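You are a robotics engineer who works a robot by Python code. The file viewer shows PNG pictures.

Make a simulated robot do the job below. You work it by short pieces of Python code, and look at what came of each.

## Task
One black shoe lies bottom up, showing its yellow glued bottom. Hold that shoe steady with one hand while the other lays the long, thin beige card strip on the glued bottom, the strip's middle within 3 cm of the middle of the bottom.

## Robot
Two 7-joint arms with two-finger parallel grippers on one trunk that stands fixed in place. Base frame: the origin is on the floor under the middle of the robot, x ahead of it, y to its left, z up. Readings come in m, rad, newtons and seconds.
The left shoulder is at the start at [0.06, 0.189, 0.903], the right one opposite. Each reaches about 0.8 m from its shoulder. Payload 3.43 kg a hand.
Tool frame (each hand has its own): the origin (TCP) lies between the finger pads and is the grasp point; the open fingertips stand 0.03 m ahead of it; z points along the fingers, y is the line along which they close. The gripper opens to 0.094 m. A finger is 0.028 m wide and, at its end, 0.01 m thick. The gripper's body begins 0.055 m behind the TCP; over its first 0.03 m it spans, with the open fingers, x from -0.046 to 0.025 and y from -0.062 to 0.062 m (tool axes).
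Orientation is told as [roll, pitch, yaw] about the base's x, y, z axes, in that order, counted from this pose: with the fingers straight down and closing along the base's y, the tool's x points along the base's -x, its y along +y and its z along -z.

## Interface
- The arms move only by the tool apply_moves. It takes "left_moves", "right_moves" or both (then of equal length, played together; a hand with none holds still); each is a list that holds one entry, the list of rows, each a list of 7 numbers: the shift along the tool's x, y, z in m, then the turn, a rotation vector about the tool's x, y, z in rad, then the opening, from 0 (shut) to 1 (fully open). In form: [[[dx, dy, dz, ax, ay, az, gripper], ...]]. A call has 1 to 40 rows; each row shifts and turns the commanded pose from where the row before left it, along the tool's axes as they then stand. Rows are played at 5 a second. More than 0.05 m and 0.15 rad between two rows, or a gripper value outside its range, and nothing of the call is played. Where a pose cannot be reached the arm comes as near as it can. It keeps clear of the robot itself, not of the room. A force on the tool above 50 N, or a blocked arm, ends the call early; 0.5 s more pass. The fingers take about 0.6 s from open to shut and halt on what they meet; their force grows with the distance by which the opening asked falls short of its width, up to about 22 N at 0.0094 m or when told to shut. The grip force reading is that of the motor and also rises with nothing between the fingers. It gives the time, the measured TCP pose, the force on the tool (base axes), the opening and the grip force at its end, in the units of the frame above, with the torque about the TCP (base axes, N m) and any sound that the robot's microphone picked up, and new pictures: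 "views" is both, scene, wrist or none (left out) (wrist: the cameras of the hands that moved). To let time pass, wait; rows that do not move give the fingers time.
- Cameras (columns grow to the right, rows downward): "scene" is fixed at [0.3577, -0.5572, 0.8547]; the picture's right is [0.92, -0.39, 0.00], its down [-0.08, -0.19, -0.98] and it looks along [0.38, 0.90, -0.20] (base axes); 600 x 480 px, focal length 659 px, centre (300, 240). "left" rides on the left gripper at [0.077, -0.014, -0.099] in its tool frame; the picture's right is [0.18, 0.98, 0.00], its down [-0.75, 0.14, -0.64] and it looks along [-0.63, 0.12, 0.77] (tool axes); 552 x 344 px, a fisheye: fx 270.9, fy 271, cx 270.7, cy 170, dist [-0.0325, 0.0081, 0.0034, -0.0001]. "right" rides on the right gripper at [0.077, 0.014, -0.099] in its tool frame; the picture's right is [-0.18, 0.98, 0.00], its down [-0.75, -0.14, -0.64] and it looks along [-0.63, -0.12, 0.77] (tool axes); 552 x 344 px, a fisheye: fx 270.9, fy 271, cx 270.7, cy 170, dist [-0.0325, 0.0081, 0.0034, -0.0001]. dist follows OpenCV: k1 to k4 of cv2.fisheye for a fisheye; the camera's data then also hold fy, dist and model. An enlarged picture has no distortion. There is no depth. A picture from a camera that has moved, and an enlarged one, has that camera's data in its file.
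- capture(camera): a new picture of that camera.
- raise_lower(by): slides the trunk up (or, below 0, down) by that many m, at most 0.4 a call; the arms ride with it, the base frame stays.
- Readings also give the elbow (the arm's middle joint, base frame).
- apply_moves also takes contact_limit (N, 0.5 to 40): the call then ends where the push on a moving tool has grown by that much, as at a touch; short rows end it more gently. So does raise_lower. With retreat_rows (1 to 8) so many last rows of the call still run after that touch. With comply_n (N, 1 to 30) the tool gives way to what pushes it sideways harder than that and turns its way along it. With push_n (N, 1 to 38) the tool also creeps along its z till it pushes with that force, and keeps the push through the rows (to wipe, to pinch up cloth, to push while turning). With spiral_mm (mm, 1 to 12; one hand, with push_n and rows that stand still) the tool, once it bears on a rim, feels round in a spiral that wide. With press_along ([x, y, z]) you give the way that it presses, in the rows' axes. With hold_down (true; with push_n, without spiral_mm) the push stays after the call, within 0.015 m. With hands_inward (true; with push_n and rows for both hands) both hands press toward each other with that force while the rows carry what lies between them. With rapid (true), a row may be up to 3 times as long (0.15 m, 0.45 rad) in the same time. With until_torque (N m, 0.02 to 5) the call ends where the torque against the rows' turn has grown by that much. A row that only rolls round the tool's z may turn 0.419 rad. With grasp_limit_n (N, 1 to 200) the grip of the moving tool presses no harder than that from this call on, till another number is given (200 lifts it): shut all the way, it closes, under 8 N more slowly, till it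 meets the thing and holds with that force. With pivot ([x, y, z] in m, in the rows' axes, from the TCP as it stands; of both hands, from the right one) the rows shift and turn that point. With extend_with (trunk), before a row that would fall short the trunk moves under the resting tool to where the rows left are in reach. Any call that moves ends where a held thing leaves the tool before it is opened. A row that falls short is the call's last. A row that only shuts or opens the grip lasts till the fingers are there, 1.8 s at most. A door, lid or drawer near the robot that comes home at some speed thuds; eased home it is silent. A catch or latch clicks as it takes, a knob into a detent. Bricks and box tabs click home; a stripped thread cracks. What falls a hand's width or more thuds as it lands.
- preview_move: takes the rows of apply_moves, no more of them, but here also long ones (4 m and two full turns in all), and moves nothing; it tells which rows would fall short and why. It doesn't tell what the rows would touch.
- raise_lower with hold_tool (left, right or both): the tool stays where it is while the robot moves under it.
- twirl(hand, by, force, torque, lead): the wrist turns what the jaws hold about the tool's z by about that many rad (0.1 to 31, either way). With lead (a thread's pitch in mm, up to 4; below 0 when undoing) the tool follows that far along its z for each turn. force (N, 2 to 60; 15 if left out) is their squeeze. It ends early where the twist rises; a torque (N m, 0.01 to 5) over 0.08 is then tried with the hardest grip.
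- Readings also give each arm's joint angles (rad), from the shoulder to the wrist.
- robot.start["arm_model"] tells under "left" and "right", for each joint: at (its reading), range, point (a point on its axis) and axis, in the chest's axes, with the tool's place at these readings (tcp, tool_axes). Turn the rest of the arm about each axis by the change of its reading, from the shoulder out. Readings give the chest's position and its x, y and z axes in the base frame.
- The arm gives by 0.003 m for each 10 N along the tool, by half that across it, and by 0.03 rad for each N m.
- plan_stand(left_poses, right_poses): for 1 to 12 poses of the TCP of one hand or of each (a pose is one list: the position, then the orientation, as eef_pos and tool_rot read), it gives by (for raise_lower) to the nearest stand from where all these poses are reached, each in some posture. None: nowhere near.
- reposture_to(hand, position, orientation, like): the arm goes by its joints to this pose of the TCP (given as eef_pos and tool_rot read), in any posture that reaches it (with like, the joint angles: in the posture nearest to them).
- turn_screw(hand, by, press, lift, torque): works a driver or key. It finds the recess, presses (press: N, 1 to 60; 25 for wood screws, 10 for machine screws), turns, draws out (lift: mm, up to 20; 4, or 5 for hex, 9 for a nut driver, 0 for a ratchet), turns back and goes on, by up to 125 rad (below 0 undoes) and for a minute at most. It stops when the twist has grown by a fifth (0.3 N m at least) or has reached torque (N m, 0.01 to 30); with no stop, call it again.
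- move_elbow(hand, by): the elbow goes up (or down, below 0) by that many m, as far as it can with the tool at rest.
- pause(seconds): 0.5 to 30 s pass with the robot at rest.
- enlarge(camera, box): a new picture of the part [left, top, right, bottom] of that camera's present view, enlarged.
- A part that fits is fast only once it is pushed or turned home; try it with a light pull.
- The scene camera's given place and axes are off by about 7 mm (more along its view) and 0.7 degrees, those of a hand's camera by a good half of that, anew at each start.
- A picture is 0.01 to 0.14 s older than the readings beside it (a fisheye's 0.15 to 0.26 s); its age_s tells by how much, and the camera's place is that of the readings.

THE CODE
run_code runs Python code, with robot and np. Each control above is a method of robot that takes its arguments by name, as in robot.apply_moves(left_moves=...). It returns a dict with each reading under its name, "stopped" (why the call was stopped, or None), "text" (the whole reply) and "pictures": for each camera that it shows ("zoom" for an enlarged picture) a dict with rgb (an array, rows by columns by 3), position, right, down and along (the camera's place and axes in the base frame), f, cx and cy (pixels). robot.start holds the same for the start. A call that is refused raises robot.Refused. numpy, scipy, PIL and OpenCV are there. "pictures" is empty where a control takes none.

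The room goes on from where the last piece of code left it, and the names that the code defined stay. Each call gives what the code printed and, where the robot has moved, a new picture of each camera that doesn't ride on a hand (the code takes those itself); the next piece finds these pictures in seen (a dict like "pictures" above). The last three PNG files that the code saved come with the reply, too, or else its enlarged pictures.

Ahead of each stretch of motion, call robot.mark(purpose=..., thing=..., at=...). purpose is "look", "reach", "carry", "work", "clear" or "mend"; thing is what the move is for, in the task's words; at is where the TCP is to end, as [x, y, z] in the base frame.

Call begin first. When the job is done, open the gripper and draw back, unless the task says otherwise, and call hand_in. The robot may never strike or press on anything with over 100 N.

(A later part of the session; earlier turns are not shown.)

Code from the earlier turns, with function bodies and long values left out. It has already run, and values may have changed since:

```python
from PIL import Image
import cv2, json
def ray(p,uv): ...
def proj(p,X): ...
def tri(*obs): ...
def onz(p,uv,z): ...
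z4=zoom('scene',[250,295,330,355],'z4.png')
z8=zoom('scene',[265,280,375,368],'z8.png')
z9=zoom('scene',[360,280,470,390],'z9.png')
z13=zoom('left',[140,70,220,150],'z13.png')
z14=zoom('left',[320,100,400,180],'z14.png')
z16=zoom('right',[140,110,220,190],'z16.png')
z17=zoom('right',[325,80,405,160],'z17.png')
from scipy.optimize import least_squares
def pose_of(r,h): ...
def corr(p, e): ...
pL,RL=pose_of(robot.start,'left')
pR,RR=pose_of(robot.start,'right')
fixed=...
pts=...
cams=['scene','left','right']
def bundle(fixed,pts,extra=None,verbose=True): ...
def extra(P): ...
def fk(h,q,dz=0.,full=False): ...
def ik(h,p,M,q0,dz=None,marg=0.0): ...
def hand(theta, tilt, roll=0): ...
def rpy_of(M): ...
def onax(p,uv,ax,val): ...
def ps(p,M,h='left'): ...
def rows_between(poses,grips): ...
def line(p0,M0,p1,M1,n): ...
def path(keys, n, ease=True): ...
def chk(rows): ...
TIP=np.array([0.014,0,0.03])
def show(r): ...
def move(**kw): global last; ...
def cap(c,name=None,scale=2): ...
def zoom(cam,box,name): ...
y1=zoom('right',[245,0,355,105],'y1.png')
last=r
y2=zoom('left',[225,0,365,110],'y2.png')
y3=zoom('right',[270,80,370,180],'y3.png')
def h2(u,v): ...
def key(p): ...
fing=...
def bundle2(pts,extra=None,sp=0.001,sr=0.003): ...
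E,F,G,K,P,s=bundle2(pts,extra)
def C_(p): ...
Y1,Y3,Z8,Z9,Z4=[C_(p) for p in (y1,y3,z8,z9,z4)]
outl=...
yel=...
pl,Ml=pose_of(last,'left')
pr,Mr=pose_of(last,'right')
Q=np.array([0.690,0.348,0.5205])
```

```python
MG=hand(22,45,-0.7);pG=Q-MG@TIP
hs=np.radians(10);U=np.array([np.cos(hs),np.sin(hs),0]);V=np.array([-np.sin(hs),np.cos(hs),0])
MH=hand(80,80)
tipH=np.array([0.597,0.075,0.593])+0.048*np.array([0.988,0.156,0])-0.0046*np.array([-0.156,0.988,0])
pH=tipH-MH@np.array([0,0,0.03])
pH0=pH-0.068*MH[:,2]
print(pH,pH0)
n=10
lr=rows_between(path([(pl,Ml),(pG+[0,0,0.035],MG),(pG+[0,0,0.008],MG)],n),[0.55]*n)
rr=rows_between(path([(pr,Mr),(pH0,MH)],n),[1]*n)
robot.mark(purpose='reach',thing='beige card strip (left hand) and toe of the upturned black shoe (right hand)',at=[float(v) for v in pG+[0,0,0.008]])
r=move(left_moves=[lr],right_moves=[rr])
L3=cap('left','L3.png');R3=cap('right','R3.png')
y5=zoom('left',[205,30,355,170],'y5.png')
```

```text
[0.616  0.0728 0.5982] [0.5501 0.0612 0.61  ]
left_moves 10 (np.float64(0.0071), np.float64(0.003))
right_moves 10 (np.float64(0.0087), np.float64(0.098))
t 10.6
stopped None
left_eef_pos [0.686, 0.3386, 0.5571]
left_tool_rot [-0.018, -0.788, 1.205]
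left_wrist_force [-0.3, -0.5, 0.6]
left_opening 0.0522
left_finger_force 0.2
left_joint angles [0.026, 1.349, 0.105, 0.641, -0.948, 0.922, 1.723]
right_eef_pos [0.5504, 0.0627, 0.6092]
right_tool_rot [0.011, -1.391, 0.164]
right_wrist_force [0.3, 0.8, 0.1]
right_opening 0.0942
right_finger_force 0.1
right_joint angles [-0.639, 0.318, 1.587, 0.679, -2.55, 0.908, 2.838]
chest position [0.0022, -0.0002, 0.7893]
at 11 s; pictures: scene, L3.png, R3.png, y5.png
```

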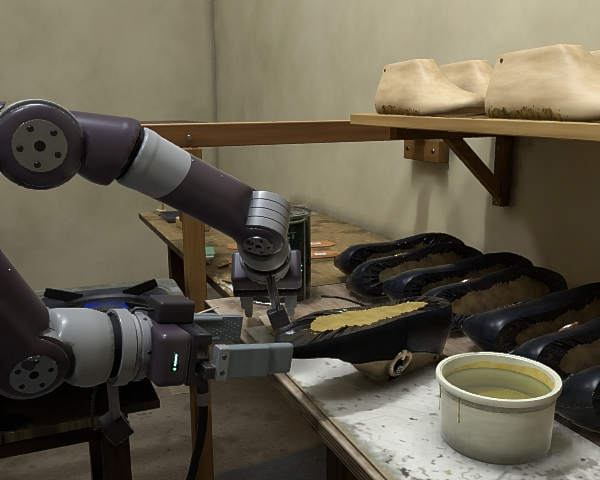

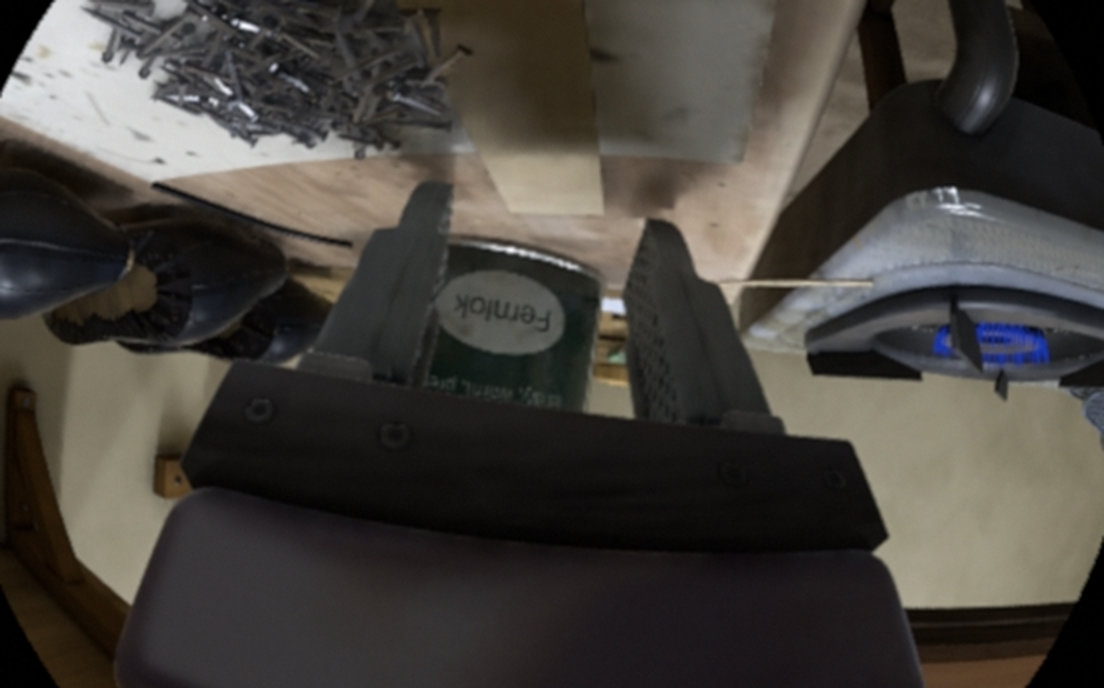

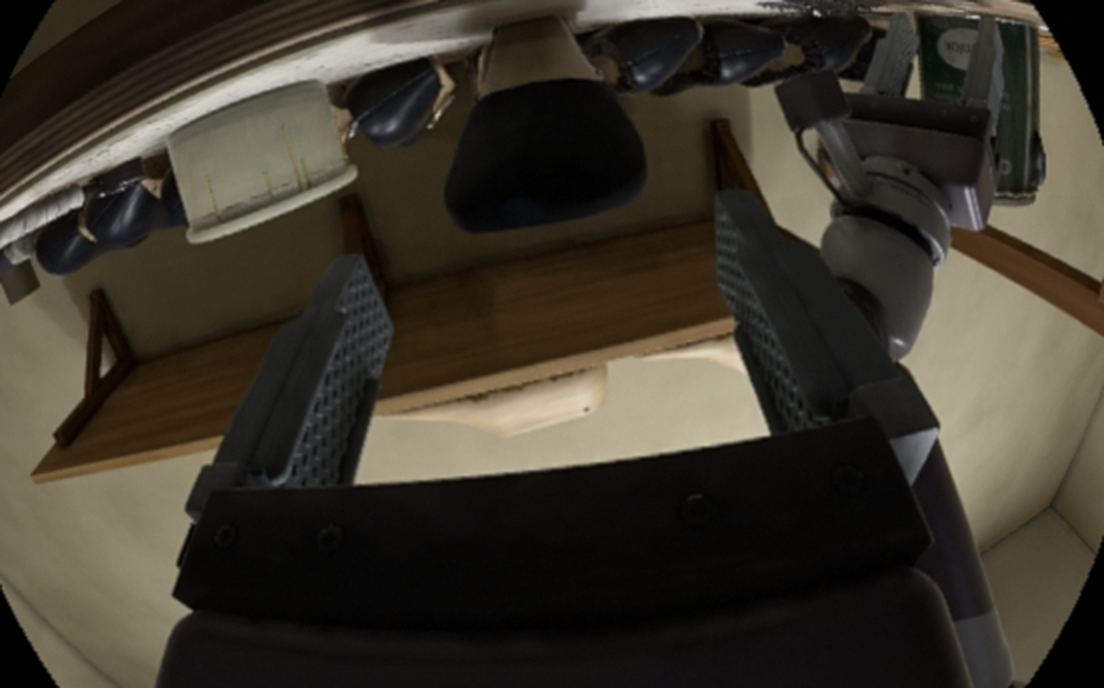

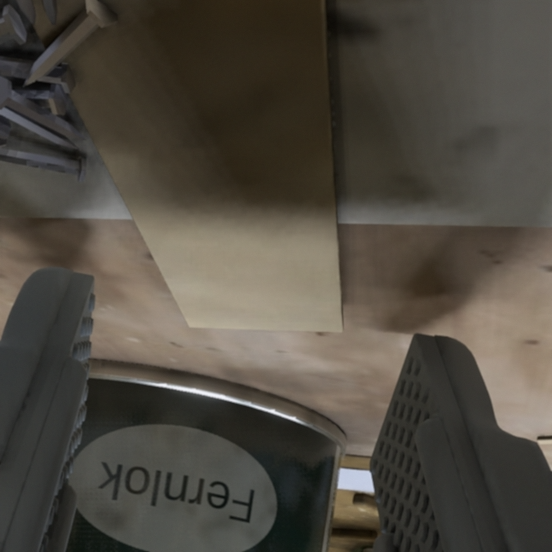

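```python
pts['C']+=[(y5,(343,332))];pts['D']+=[(y5,(189,327))]
pts['board']+=[(L3,h2(741,163))];pts['s1']+=[(L3,h2(872,284))];pts['cable']+=[(L3,h2(352,244))]
pts['e1']=[(y5,(134,219)),(y2,(107,276))];pts['e2']=[(y5,(338,223)),(y2,(269,270))]
E,F,G,K,P,s=bundle2(pts,extra)
print(s.cost,np.abs(s.fun).max());print(E,F,G)
for k in K: print(k[0],np.array(k[1:]),K[k])
for n in P: print(n,P[n])
pl,Ml=pose_of(last,'left')
Y5=C_(y5)
for sy,uv in ((-1,(94,276)),(1,(416,335))):
    X=pl+Ml@np.array([0.014,sy*0.0261,0.03]);print('corner',X,proj(Y5,X),uv)
    o,d=ray(Y5,uv);t=(X-o)@d;print('   seen',o+t*d)
```

```text
28.13264940895192 2.516307538913215
{'scene': array([ 0.0012,  0.0008,  0.0052, -0.0043, -0.0045,  0.0041]), 'left': array([ 0.0012,  0.0039, -0.0029, -0.0044, -0.0049, -0.0058]), 'right': array([-0.0009, -0.0019,  0.0039,  0.0039, -0.0021,  0.0017])} {'scene': np.float64(0.0013357005703625946), 'left': np.float64(0.0019024567873217907), 'right': np.float64(0.0006087718629503228)} [0.0003 0.0015 0.0002]
left [0.3664 0.2866 0.876 ] [-0.0007 -0.0002 -0.0001  0.0023 -0.0029  0.0004]
left [0.6421 0.1877 0.7315] [-0.0008  0.0001  0.0005 -0.0015 -0.0019 -0.0017]
left [0.6422 0.1905 0.6131] [-0.0008 -0.0008 -0.0012 -0.0008  0.001   0.0005]
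left [0.6515 0.2163 0.5755] [ 0.0002  0.0001  0.0004  0.0006 -0.0011 -0.0004]
right [ 0.3901 -0.1025  0.8869] [ 0.0002  0.      0.0004 -0.0009 -0.002  -0.0004]
right [0.4002 0.0313 0.6733] [ 0.0003  0.0001 -0.0003  0.0006  0.0006  0.0021]
right [0.4017 0.0316 0.7936] [ 0.0003 -0.0003 -0.0005  0.0014  0.0024  0.0012]
A [0.6583 0.2058 0.5254]
B [0.6857 0.2087 0.5255]
C [0.6773 0.3653 0.5259]
D [0.7074 0.3679 0.5259]
board [0.6405 0.3257 0.5244]
s1 [0.5769 0.4176 0.5219]
s2 [0.6372 0.452  0.5217]
scrap [ 0.7487  0.1524 -0.0018]
fl1 [0.6375 0.0642 0.605 ]
fl2 [0.6356 0.0698 0.605 ]
bench [0.6274 0.4976 0.5196]
cable [0.8137 0.4311 0.523 ]
fl3 [0.6319 0.0804 0.6049]
e1 [0.7028 0.3266 0.5248]
e2 [0.6727 0.3262 0.5247]
corner [0.7148 0.3394 0.5264] [ 93.3069 263.5744] (94, 276)
   seen [0.7147 0.3402 0.5281]
corner [0.6663 0.3587 0.5257] [400.7127 319.4006] (416, 335)
   seen [0.6635 0.3597 0.5279]
at 11 s; pictures: none, as the robot has not moved
```

```python
steps=[0.0015,0.0015,0.001,0.001,0.0008,0.0006,0.0006,0.0006,0.0006,0.0006,0.0006,0.0006]
lr=[[float(v) for v in list(Ml.T@np.array([0,0,-d]))+[0,0,0,0.55]] for d in steps]
robot.mark(purpose='reach',thing='beige card strip',at=[float(v) for v in pl-[0,0,0.007]])
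r=move(left_moves=[lr],contact_limit=2.5)
print(r['text'])
y6=zoom('left',[205,40,355,170],'y6.png')
```

```text
left_moves 12 (np.float64(0.0015), np.float64(0.0))
t 13.1
stopped stopped in row 10 (left hand): the force on the tool changed by as much as was asked; the commanded pose now lies on the row's line, as far along as the tool got
left_eef_pos [0.6851, 0.3392, 0.5508]
left_tool_rot [-0.02, -0.788, 1.203]
left_wrist_force [0.5, 0.3, 0.6]
left_opening 0.052
left_finger_force 0.1
left_joint angles [0.026, 1.365, 0.105, 0.632, -0.955, 0.918, 1.733]
right_eef_pos [0.5504, 0.0625, 0.6092]
right_tool_rot [0.01, -1.391, 0.166]
right_wrist_force [0.2, -1.0, -1.0]
right_opening 0.0942
right_finger_force 0.0
right_joint angles [-0.639, 0.318, 1.587, 0.677, -2.55, 0.908, 2.838]
chest position [0.0022, -0.0002, 0.7892]
t: 13.1
left_eef_pos: [0.6851, 0.3392, 0.5508]
left_tool_rot: [-0.02, -0.788, 1.203]
left_wrist_force: [0.5, 0.3, 0.6]
left_ft_torque: [0.06, -0.01, -0.01]
left_opening: 0.052
left_finger_force: 0.1
left_joint angles: [0.026, 1.365, 0.105, 0.632, -0.955, 0.918, 1.733]
left_elbow: [0.3785, 0.1961, 0.8066]
right_eef_pos: [0.5504, 0.0625, 0.6092]
right_tool_rot: [0.01, -1.391, 0.166]
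right_wrist_force: [0.2, -1.0, -1.0]
right_ft_torque: [-0.01, 0.01, 0.02]
right_opening: 0.0942
right_finger_force: 0.0
right_joint angles: [-0.639, 0.318, 1.587, 0.677, -2.55, 0.908, 2.838]
right_elbow: [0.2111, -0.077, 0.8569]
left joints allow a turn about the tool's z of: [4.712, -1.222]
trunk travel left (down, up): [-0.363, 0.627]
chest position: [0.0022, -0.0002, 0.7892]
chest axes: [[1.0, 0.0, -0.0022], [0.0, 1.0, -0.0007], [0.0022, 0.0007, 1.0]]
stopped in row 10 (left hand): the force on the tool changed by as much as was asked; the commanded pose now lies on the row's line, as far along as the tool got
at 13 s; pictures: scene, y6.png
```

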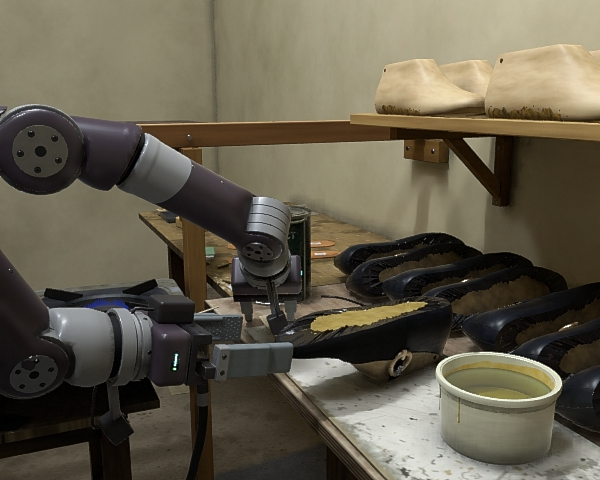

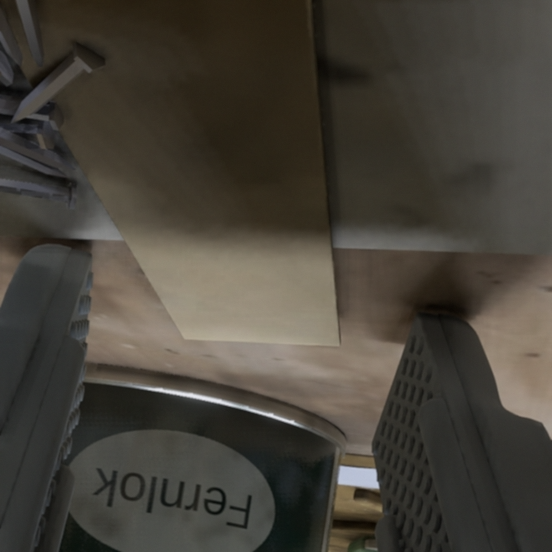

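```python
robot.mark(purpose='reach',thing='beige card strip',at=last['left_eef_pos'])
r=move(left_moves=[[[0,0,0,0,0,0,0.0]]],grasp_limit_n=10)
L4=cap('left','L4.png')
y7=zoom('left',[205,40,355,170],'y7.png')
```

```text
left_moves 1 (np.float64(0.0), np.float64(0.0))
t 14.9
stopped None
left_eef_pos [0.6851, 0.3396, 0.5507]
left_tool_rot [-0.019, -0.784, 1.205]
left_wrist_force [0.7, -0.6, 1.9]
left_opening 0.0291
left_finger_force 8.6
left_joint angles [0.028, 1.365, 0.103, 0.632, -0.948, 0.916, 1.726]
right_eef_pos [0.5504, 0.0625, 0.6093]
right_tool_rot [0.01, -1.391, 0.166]
right_wrist_force [-0.1, -0.1, -0.7]
right_opening 0.0942
right_finger_force 0.1
right_joint angles [-0.639, 0.318, 1.587, 0.677, -2.55, 0.908, 2.838]
chest position [0.0021, -0.0003, 0.7893]
at 15 s; pictures: scene, L4.png, y7.png
```

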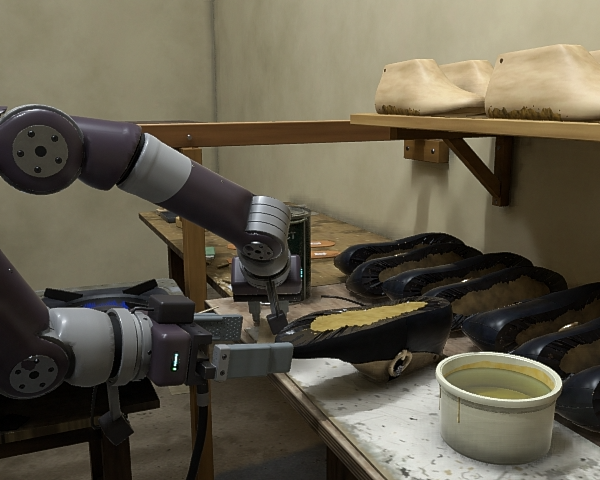

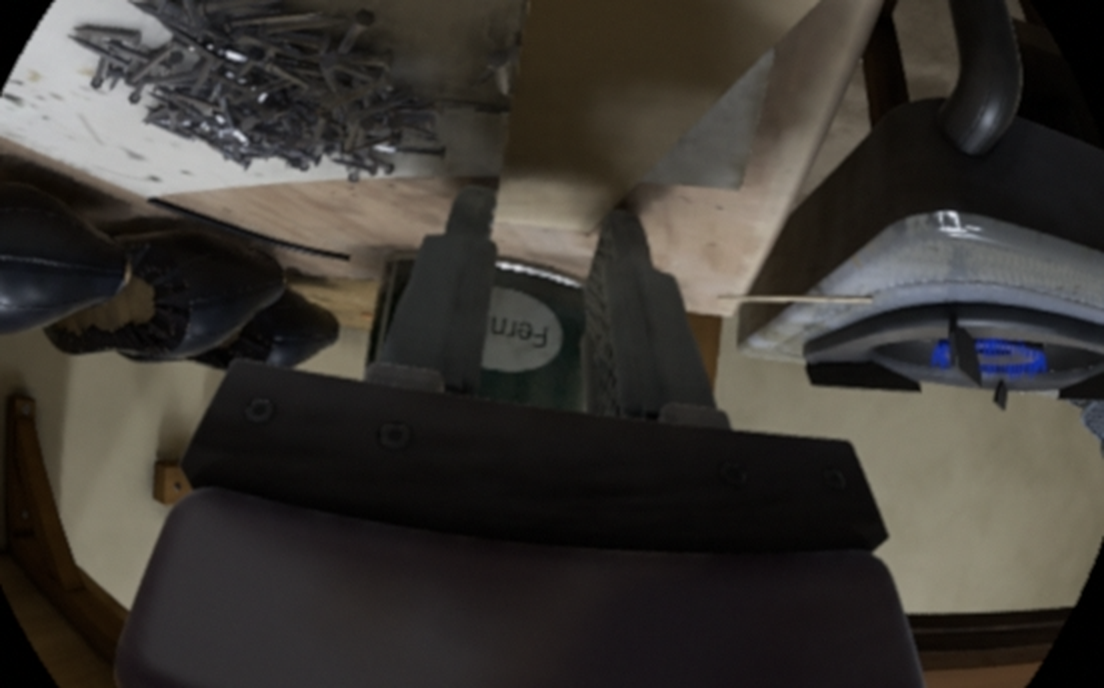

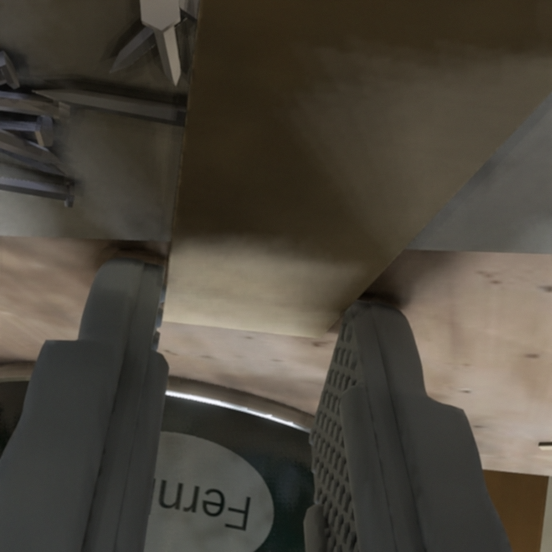

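```python
y8=zoom('left',[180,0,300,90],'y8.png')
y9=zoom('scene',[235,290,315,354],'y9.png')
y10=zoom('right',[350,0,470,60],'y10.png')
```

```text
at 15 s; pictures: y8.png, y9.png, y10.png
```

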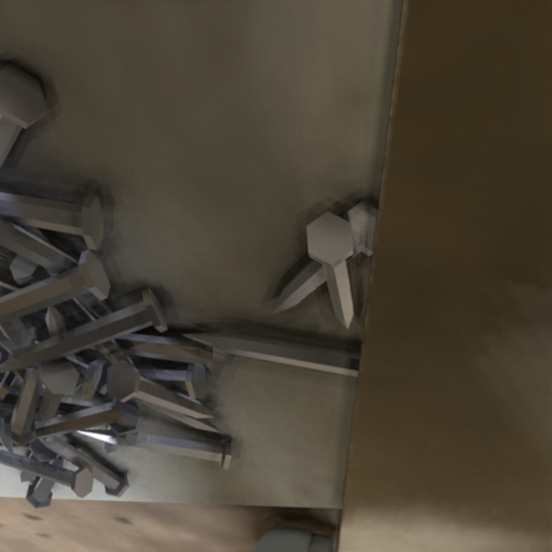

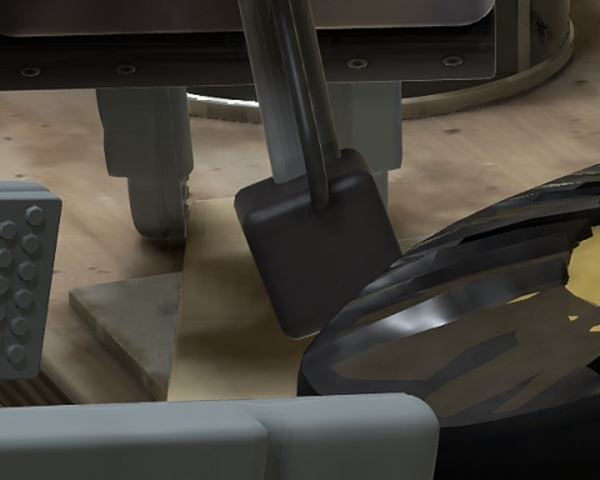

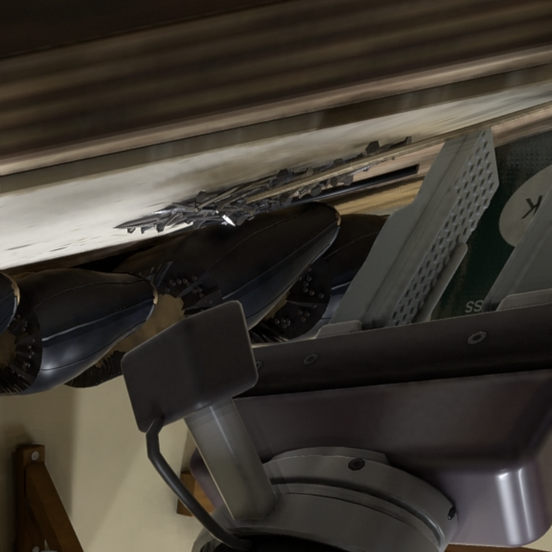

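```python
pl,Ml=pose_of(last,'left')
def plane_of(p,uvs):
    q=C_(p);ds=np.array([ray(q,uv)[1] for uv in uvs]);n=np.linalg.svd(ds)[2][-1];return n
Y7=C_(y7)
n1=plane_of(y7,[(200,0),(186,110),(171,240)]);n2=plane_of(y7,[(550,95),(408,250),(345,318)])
d=np.cross(n1,n2);d/=np.linalg.norm(d);d*=np.sign(d[1]);print('dir',d,np.degrees(np.arcsin(d[2])),np.degrees(np.arctan2(d[0],d[1])))
Y8=C_(y8)
print(ray(Y8,(405,0))[1]@n1,ray(Y8,(338,540))[1]@n1)
y11=zoom('right',[385,0,455,30],'y11.png')
y12=zoom('left',[230,0,440,130],'y12.png')
```

```text
dir [ 0.3696  0.9283 -0.0405] -2.320049323949951 21.710609678223875
0.0009347848041915764 -0.0006445962363185243
at 15 s; pictures: y11.png, y12.png
```

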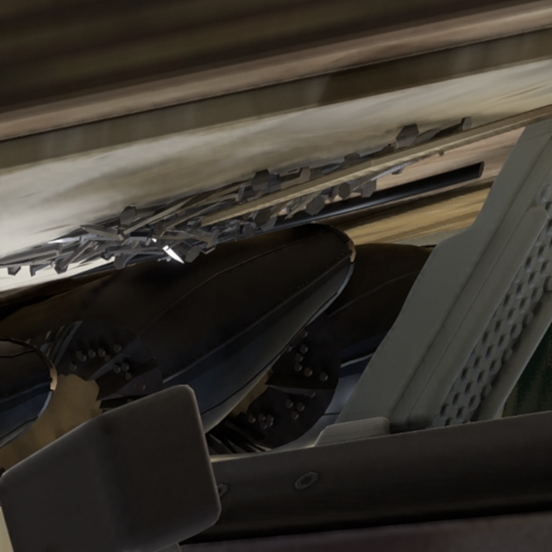

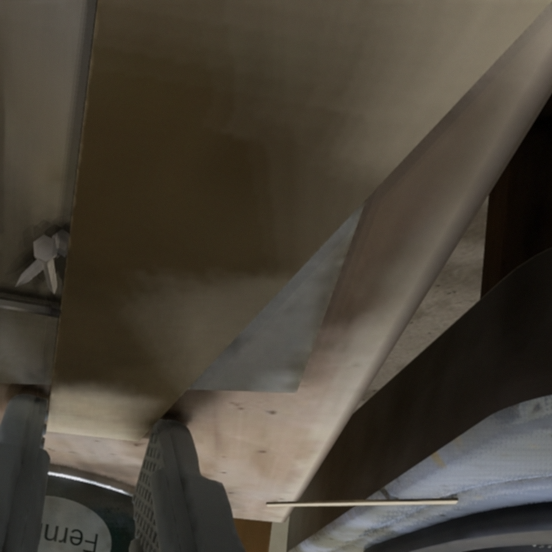

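```python
y13=zoom('right',[205,0,345,130],'y13.png')
Y13=C_(y13)
im=y13['rgb'].copy()
for uv in outl:
    X=onz(Y1,uv,0.595 if uv[1]<300 else 0.605)
    cv2.circle(im,tuple(int(v) for v in proj(Y13,X)),3,(255,0,0),-1)
for sy in (-1,1):
    for w in (0.047,0.0385):
        for sx in (-0.014,0,0.014):
            cv2.circle(im,tuple(int(v) for v in proj(Y13,pH+MH@np.array([sx,sy*w,0.03]))),3,(0,255,0) if w>0.04 else (0,200,255),-1)
Image.fromarray(np.clip((im/255.)**0.6*255,0,255).astype('uint8')).save('y13.png')
pr,Mr=pose_of(last,'right')
ML_=hand(80,45);cL=np.array([0.724,0.096,0.604])+0.062*U;pLay=cL-ML_@TIP
print(pLay)
lift=pl+[-0.008,-0.005,0.10]
ps_=path([(pl,Ml),(pl+[0,0,0.05],Ml),(lift,Ml)],8)+path([(lift,Ml),(lift+[0.04,-0.05,0.06],hand(40,45)),(pLay+[-0.005,0,0.08],ML_),(pLay+[0,0,0.03],ML_)],16)[1:]+[(pLay,ML_)]
rs_=path([(pr,Mr),(pH,MH)],8)+[(pH,MH)]*17
print(robot.preview_move(left_moves=[rows_between(ps_,[0]*25)],right_moves=[rows_between(rs_,[1]*25)])['text'])
```

```text
[0.7739 0.1048 0.6351]
every row is in reach
at 15 s; pictures: scene, y13.png
```

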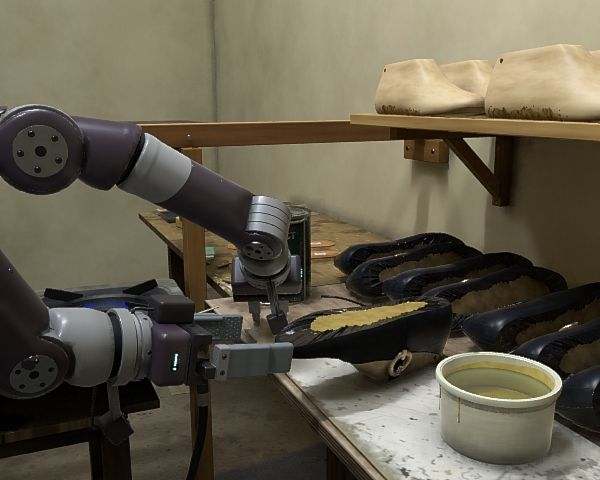

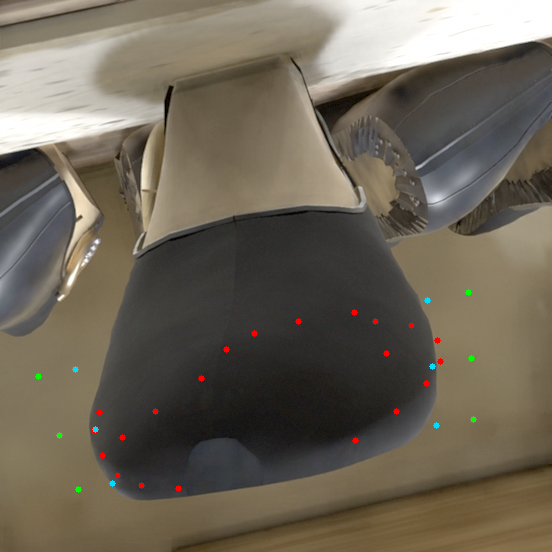

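```python
lift=pl+np.array([-0.008,-0.008,0.11])
n=10
lr=rows_between(path([(pl,Ml),(pl+[0,0,0.04],Ml),(lift,Ml)],n),[0]*n)
rr=rows_between(path([(pr,Mr),(pH+[0,-0.0005,0],MH)],n),[1]*n)
robot.mark(purpose='reach',thing='toe of the upturned black shoe (right hand), while the left lifts the card strip',at=[float(v) for v in pH])
r=move(left_moves=[lr],right_moves=[rr])
L5=cap('left','L5.png');R5=cap('right','R5.png')
y14=zoom('scene',[210,220,400,390],'y14.png')
```

```text
left_moves 10 (np.float64(0.017), np.float64(0.0))
right_moves 10 (np.float64(0.01), np.float64(0.001))
t 17.7
stopped None
left_eef_pos [0.6765, 0.3302, 0.6607]
left_tool_rot [-0.019, -0.784, 1.203]
left_wrist_force [-0.2, -0.6, 0.1]
left_opening 0.0287
left_finger_force 10.7
left_joint angles [0.012, 1.087, 0.073, 0.857, -0.899, 0.977, 1.655]
right_eef_pos [0.6159, 0.0725, 0.6]
right_tool_rot [0.01, -1.391, 0.166]
right_wrist_force [-0.1, 0.5, 0.7]
right_opening 0.0942
right_finger_force 0.1
right_joint angles [-0.565, 0.606, 1.45, 0.356, -2.555, 0.742, 2.759]
chest position [0.0014, 0.001, 0.7896]
at 18 s; pictures: scene, L5.png, R5.png, y14.png
```

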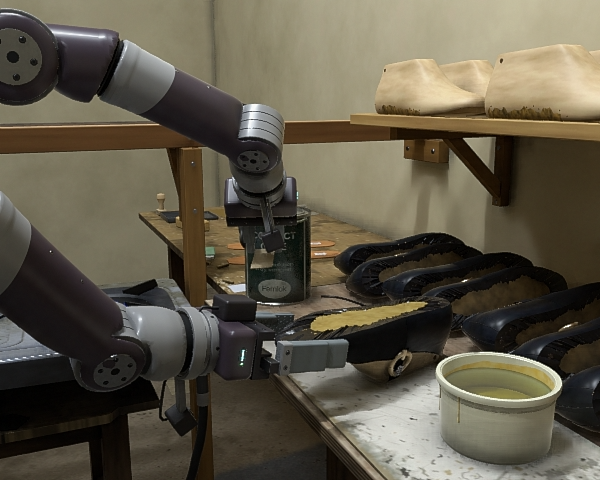

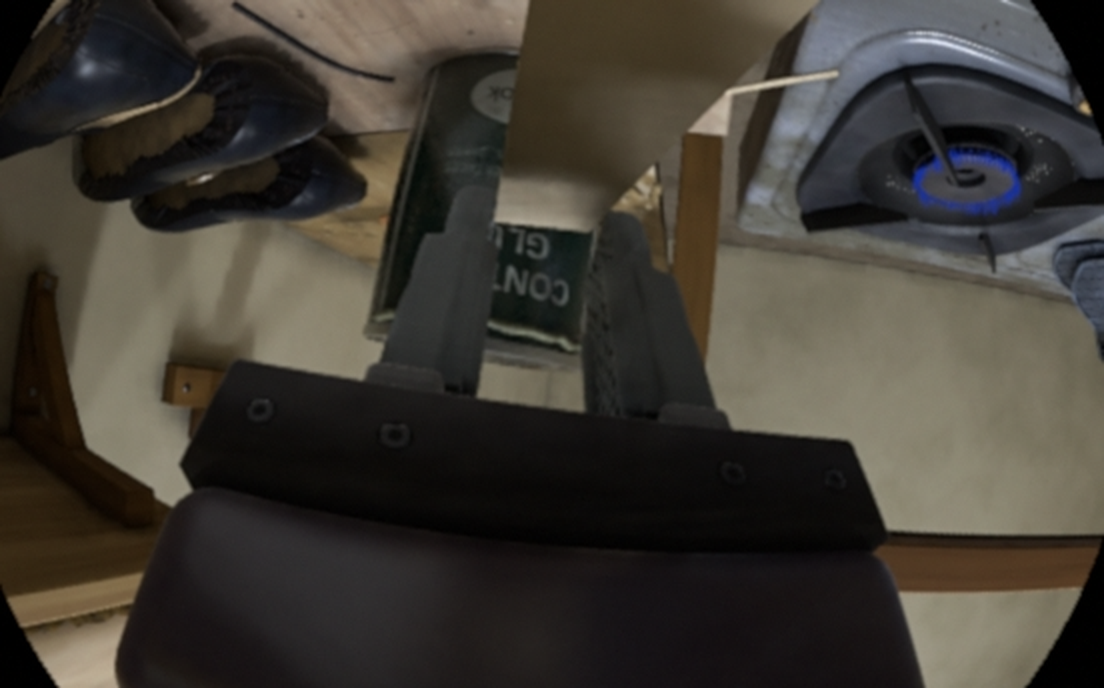

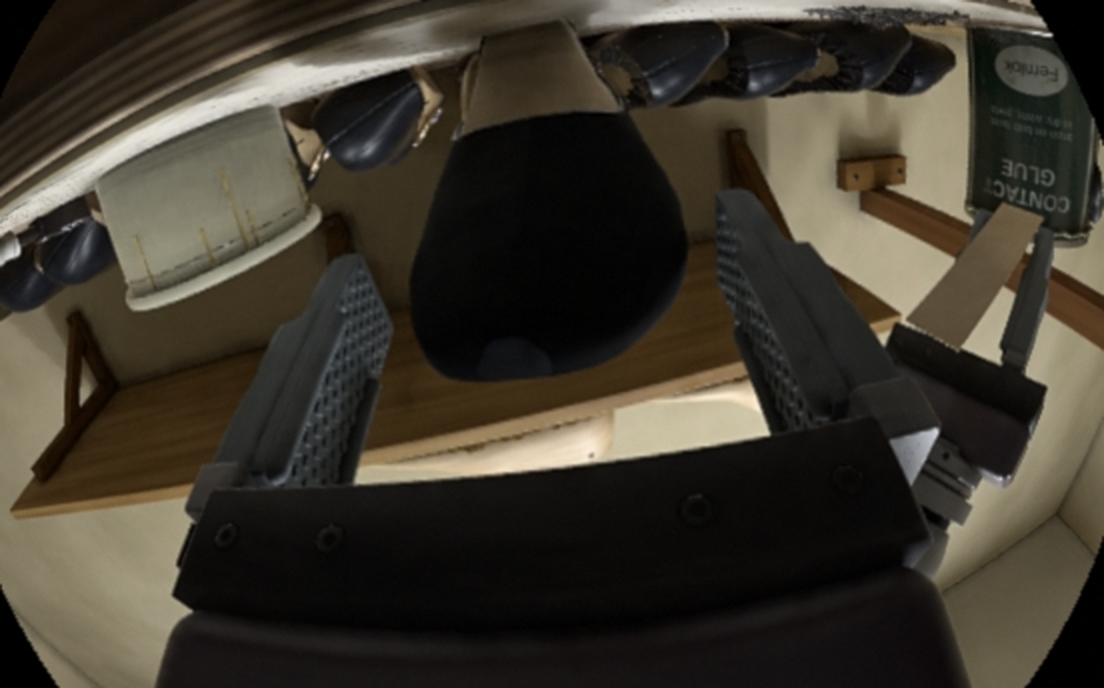

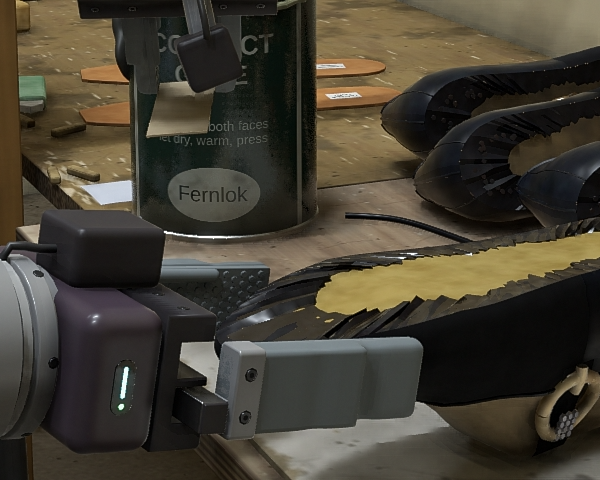

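```python
robot.mark(purpose='work',thing='hold the upturned black shoe steady',at=last['right_eef_pos'])
r=move(right_moves=[[[0,0,0,0,0,0,0.0]]],grasp_limit_n=10)
print(r['right_ft_torque'])
R6=cap('right','R6.png')
y15=zoom('scene',[210,220,470,428],'y15.png')
y16=zoom('right',[440,85,540,190],'y16.png')
y17=zoom('scene',[235,235,295,283],None)
```

```text
right_moves 1 (np.float64(0.0), np.float64(0.0))
t 19.4
stopped None
left_eef_pos [0.6765, 0.3301, 0.6606]
left_tool_rot [-0.019, -0.784, 1.203]
left_wrist_force [0.4, -1.1, -0.6]
left_opening 0.0287
left_finger_force 10.4
left_joint angles [0.012, 1.087, 0.075, 0.857, -0.899, 0.977, 1.655]
right_eef_pos [0.6163, 0.0727, 0.5996]
right_tool_rot [0.016, -1.396, 0.161]
right_wrist_force [-0.7, -0.5, 0.3]
right_opening 0.078
right_finger_force 10.9
right_joint angles [-0.565, 0.613, 1.447, 0.353, -2.559, 0.745, 2.763]
chest position [0.0012, 0.001, 0.7896]
[-0.02, -0.01, -0.02]
at 19 s; pictures: scene, R6.png, y15.png, y16.png
```

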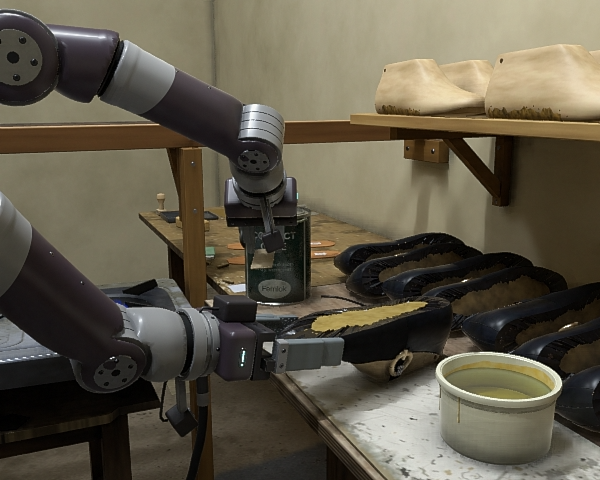

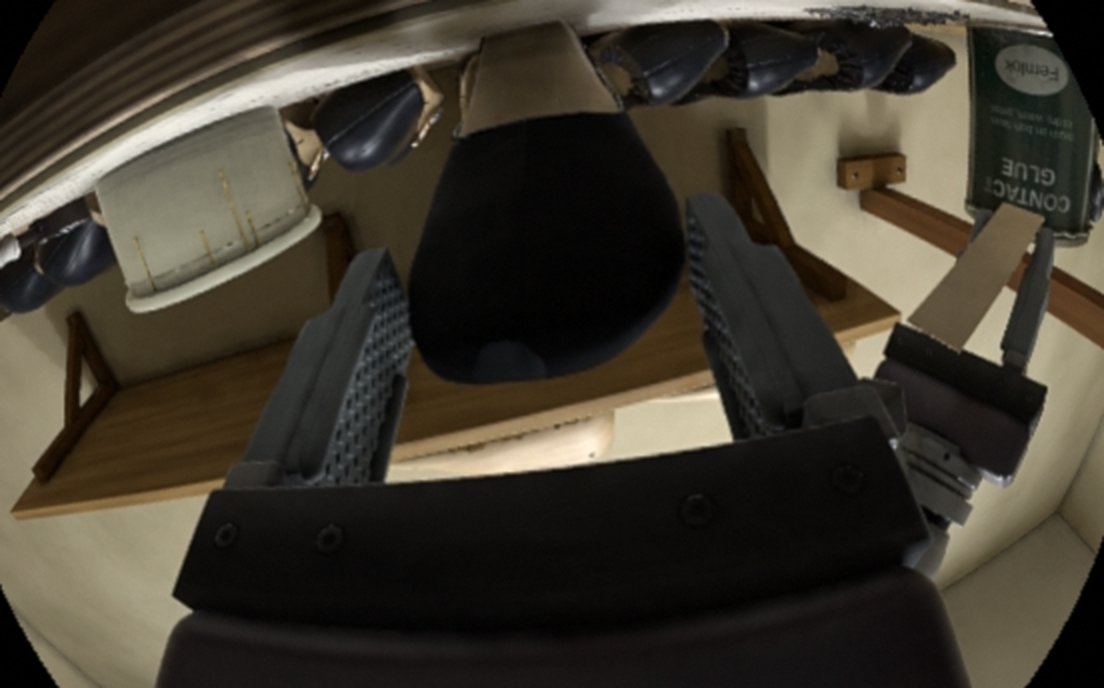

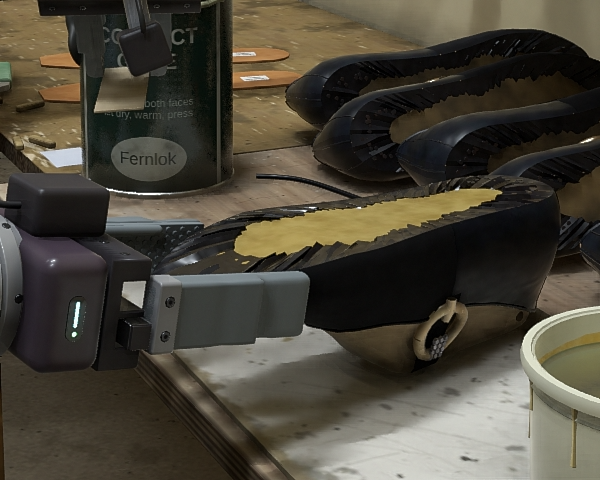

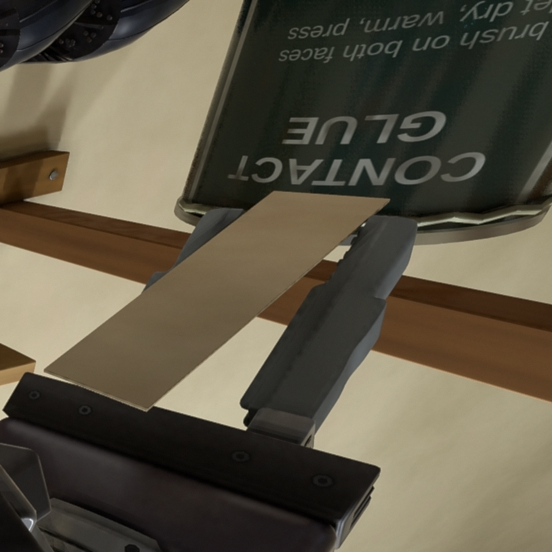

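```python
pl,Ml=pose_of(last,'left')
Y16,Y14,L5c=C_(y16),C_(y14),C_(L5)
cs={}
for n,obs in {'A':[(Y16,(147,409)),(Y14,(146,137))],'B':[(Y16,(43,370)),(Y14,(208,133))],'C':[(Y16,(390,198)),(Y14,(163,84)),(L5c,h2(592,232))],'D':[(Y16,(273,192)),(L5c,h2(496,222))]}.items():
    X,e=tri(*obs);cs[n]=X;print(n,X,e,Ml.T@(X-pl))
fe=(cs['A']+cs['B'])/2;ge=(cs['C']+cs['D'])/2
d=ge-fe;print(np.linalg.norm(d),np.degrees(np.arcsin(d[2]/np.linalg.norm(d))),np.degrees(np.arctan2(d[0],d[1])))
print('corner',pl+Ml@TIP,'ctr',(fe+ge)/2)
# sole heights along the middle line, from matched points on the patch's rim
for nm,o in [('r1',[(Y1,(365,310)),(Y3,(387,360))]),('r2',[(Y1,(358,403)),(Y3,(359,402))]),('l1',[(Y1,(187,349)),(Y3,(170,399))]),('l2',[(Y1,(226,402)),(Y3,(197,406))]),('l3',[(Y1,(190,274)),(Y3,(159,359))])]:
    X,e=tri(*o);print(nm,X,e,(X-[0.597,0.075,0])@U)
```

```text
A [0.6166 0.2166 0.6435] [0.0006, 0.0006] [ 0.1023  0.0136 -0.0781]
B [0.6442 0.2117 0.6437] [0.0004, 0.0004] [ 0.0984 -0.0138 -0.0739]
C [0.675  0.3664 0.6298] [0.0007, 0.0017, 0.0016] [-0.0019  0.0153  0.0451]
D [0.7035 0.3593 0.6298] [0.0005, 0.0005] [-0.0045 -0.0138  0.0482]
0.16049522579671402 -4.922947890533438 21.59126083023415
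corner [0.6811 0.3404 0.6295] ctr [0.6598 0.2885 0.6367]
r1 [0.6915 0.112  0.609 ] [0.0006, 0.0006] 0.09949953940344307
r2 [0.75   0.1201 0.6064] [0.0012, 0.0012] 0.1585045972825368
l1 [0.6958 0.0622 0.6106] [0.0024, 0.0024] 0.09507241719880037
l2 [0.7422 0.0757 0.6036] [0.0008, 0.0008] 0.14309101045772796
l3 [0.6646 0.0602 0.6087] [0.0002, 0.0002] 0.0639846135853853
at 19 s; pictures: none, as the robot has not moved
```

```python
hdg=np.array([np.sin(np.radians(21.6)),np.cos(np.radians(21.6)),0])
ctr_w=pl+Ml@TIP-0.057*hdg+[0,0,0.0082]
ctr_t=Ml.T@(ctr_w-pl);dir_t=Ml.T@(hdg*np.cos(np.radians(3.2))+[0,0,-np.sin(np.radians(3.2))])
MLay=hand(90-11.5-0.6,46.5,-0.7)
tgt=np.array([0.7245,0.0955,0.6105])
pLay=tgt-MLay@ctr_t
print('strip dir',MLay@dir_t,'corner',pLay+MLay@TIP,'pLay',pLay)
pre=pLay+[0,0,0.012]
n=16
ps_=path([(pl,Ml),(pl+[0.035,-0.06,0.025],hand(38,45)),(pre+[-0.008,0.03,0.04],hand(72,46)),(pre,MLay)],n)
for p,M in ps_[::2]:
    print(p,'free end',p+M@(ctr_t-0.08*dir_t),'cam back',p+M@np.array([0.103,-0.014,-0.12]),'cam low',(p+M@np.array([0.09,-0.014,-0.097]))[2].round(3))
print(robot.preview_move(left_moves=[rows_between(ps_+[(pLay-[0,0,0.004],MLay)],[0]*(n+1))])['text'])
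```

```text
strip dir [ 0.9764  0.214  -0.0284] corner [0.7804 0.1078 0.6039] pLay [0.7684 0.1056 0.6347]
[0.6765 0.3301 0.6606] free end [0.6307 0.2131 0.6421] cam back [0.6307 0.1786 0.673 ] cam low 0.666
[0.6811 0.322  0.6637] free end [0.6308 0.2069 0.6452] cam back [0.6296 0.1723 0.676 ] cam low 0.669
[0.6937 0.2972 0.6705] free end [0.6307 0.1886 0.6518] cam back [0.6255 0.1543 0.6825] cam low 0.675
[0.7122 0.2564 0.6766] free end [0.6304 0.1613 0.6574] cam back [0.619  0.1284 0.688 ] cam low 0.681
[0.7326 0.2066 0.678 ] free end [0.632  0.1317 0.6582] cam back [0.6136 0.102  0.6886] cam low 0.682
[0.7503 0.1598 0.6728] free end [0.6368 0.1067 0.6522] cam back [0.6127 0.0812 0.6824] cam low 0.676
[0.7619 0.1266 0.6625] free end [0.6423 0.0897 0.6412] cam back [0.6147 0.0678 0.6712] cam low 0.665
[0.7672 0.11   0.6516] free end [0.6455 0.0809 0.6299] cam back [0.6164 0.0609 0.6598] cam low 0.653
[0.7684 0.1056 0.6467] free end [0.6464 0.0784 0.6248] cam back [0.6169 0.0589 0.6547] cam low 0.648
every row is in reach
at 19 s; pictures: scene
```

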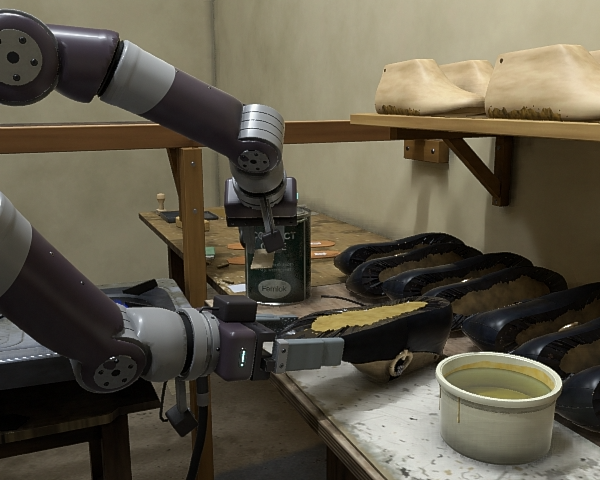

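```python
robot.mark(purpose='carry',thing='beige card strip onto the glued bottom of the shoe',at=[float(v) for v in pLay])
r=move(left_moves=[rows_between(ps_,[0]*n)])
L6=cap('left','L6.png')
y18=zoom('scene',[280,250,460,394],'y18.png')
y19=zoom('right',[190,80,370,240],'y19.png')
```

```text
left_moves 16 (np.float64(0.0273), np.float64(0.112))
t 22.8
stopped None
left_eef_pos [0.7689, 0.1052, 0.6483]
left_tool_rot [-0.017, -0.811, 0.223]
left_wrist_force [0.5, 0.2, 0.5]
left_opening 0.0287
left_finger_force 10.7
left_joint angles [-0.199, 1.22, -0.003, 0.757, -0.654, 0.483, 0.895]
right_eef_pos [0.6164, 0.0726, 0.5996]
right_tool_rot [0.018, -1.396, 0.161]
right_wrist_force [-0.6, -0.4, 1.0]
right_opening 0.078
right_finger_force 10.8
right_joint angles [-0.565, 0.613, 1.447, 0.353, -2.559, 0.744, 2.763]
chest position [0.0013, 0.0007, 0.7896]
at 23 s; pictures: scene, L6.png, y18.png, y19.png
```

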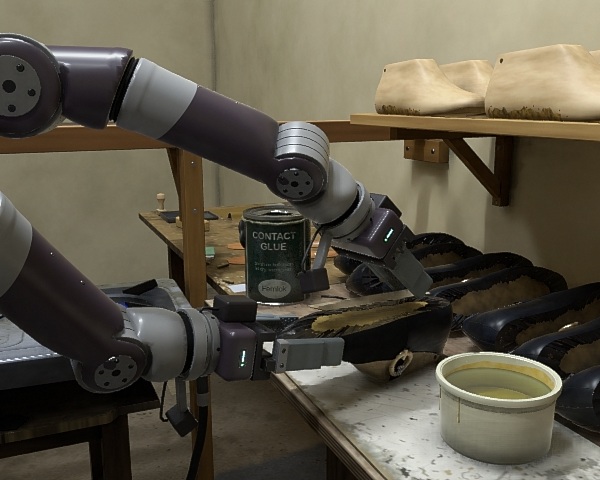

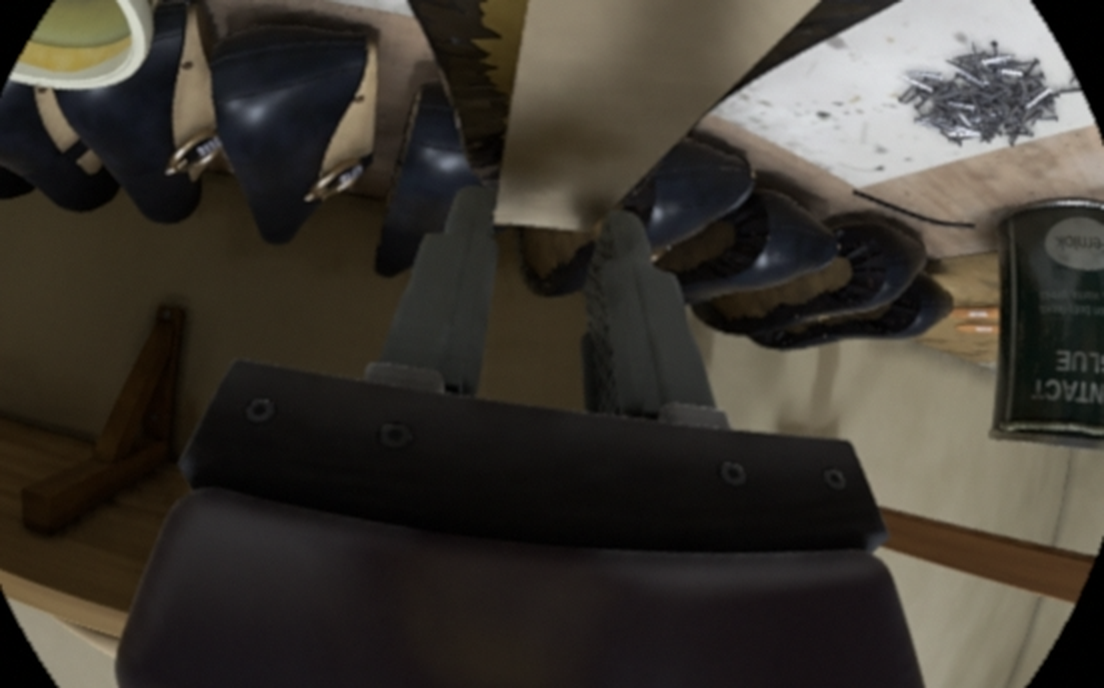

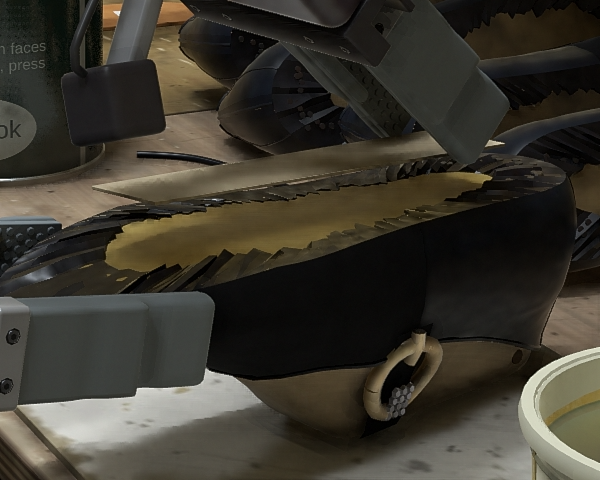

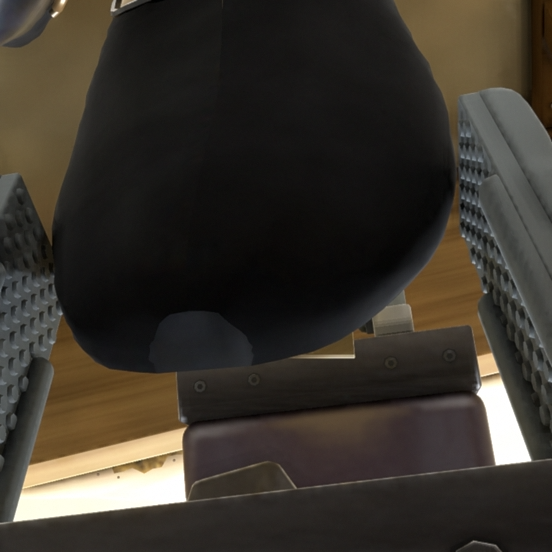

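```python
pl,Ml=pose_of(last,'left')
Y18=C_(y18);Y19=C_(y19)
c=pl+Ml@ctr_t;dd=Ml@dir_t;side=Ml[:,1]
for nm,X,uv in [('A',c-0.08*dd+0.014*side,(92,187)),('B',c-0.08*dd-0.014*side,(154,203)),('D',c+0.08*dd-0.015*side,(504,143))]:
    print(nm,X,proj(Y18,X),uv,onax(Y18,uv,1,X[1]),proj(Y19,X))
print('A tri',tri((Y18,(92,187)),(Y19,(354,357))))
print('tip',pl+Ml@np.array([0.014,-0.02,0.03]),proj(Y18,pl+Ml@np.array([0.014,-0.02,0.03])))
im=y18['rgb'].copy()
for dz,col in ((0.014,(255,0,0)),):
    pp=[proj(Y18,c+a*0.08*dd+b*0.0145*side-[0,0,dz]) for a,b in((-1,-1),(-1,1),(1,1),(1,-1))]
    cv2.polylines(im,[np.array(pp).round().astype(np.int32)],True,col,1)
Image.fromarray(im).resize((1200,960),Image.LANCZOS).save('ov.png')
L6c=C_(L6)
for uv in [(483,0),(500,38),(497,85),(408,0),(450,95),(470,160),(900,0),(750,78)]:
    print(uv,onz(L6c,h2(*uv),0.607))
```

```text
A [0.6439 0.0918 0.6263] [101.5347 189.4774] (92, 187) [0.6405 0.0918 0.6276] [344.4755 336.218 ]
B [0.6497 0.0644 0.6266] [152.0683 210.0662] (154, 203) [0.6505 0.0644 0.629 ] [215.46   353.3935]
D [0.8062 0.0976 0.622 ] [502.0537 141.1223] (504, 143) [0.8071 0.0976 0.6212] [252.9082 119.9889]
A tri (array([0.6398, 0.0919, 0.6283]), [0.0009, 0.0009])
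tip [0.785  0.0878 0.6177] [466.9152 166.628 ]
(483, 0) [0.7187 0.0705 0.607 ]
(500, 38) [0.7286 0.0761 0.607 ]
(497, 85) [0.7462 0.0803 0.607 ]
(408, 0) [0.7237 0.0582 0.607 ]
(450, 95) [0.7561 0.0717 0.607 ]
(470, 160) [0.7932 0.0843 0.607 ]
(900, 0) [0.6773 0.1207 0.607 ]
(750, 78) [0.7123 0.1193 0.607 ]
at 23 s; pictures: ov.png
```

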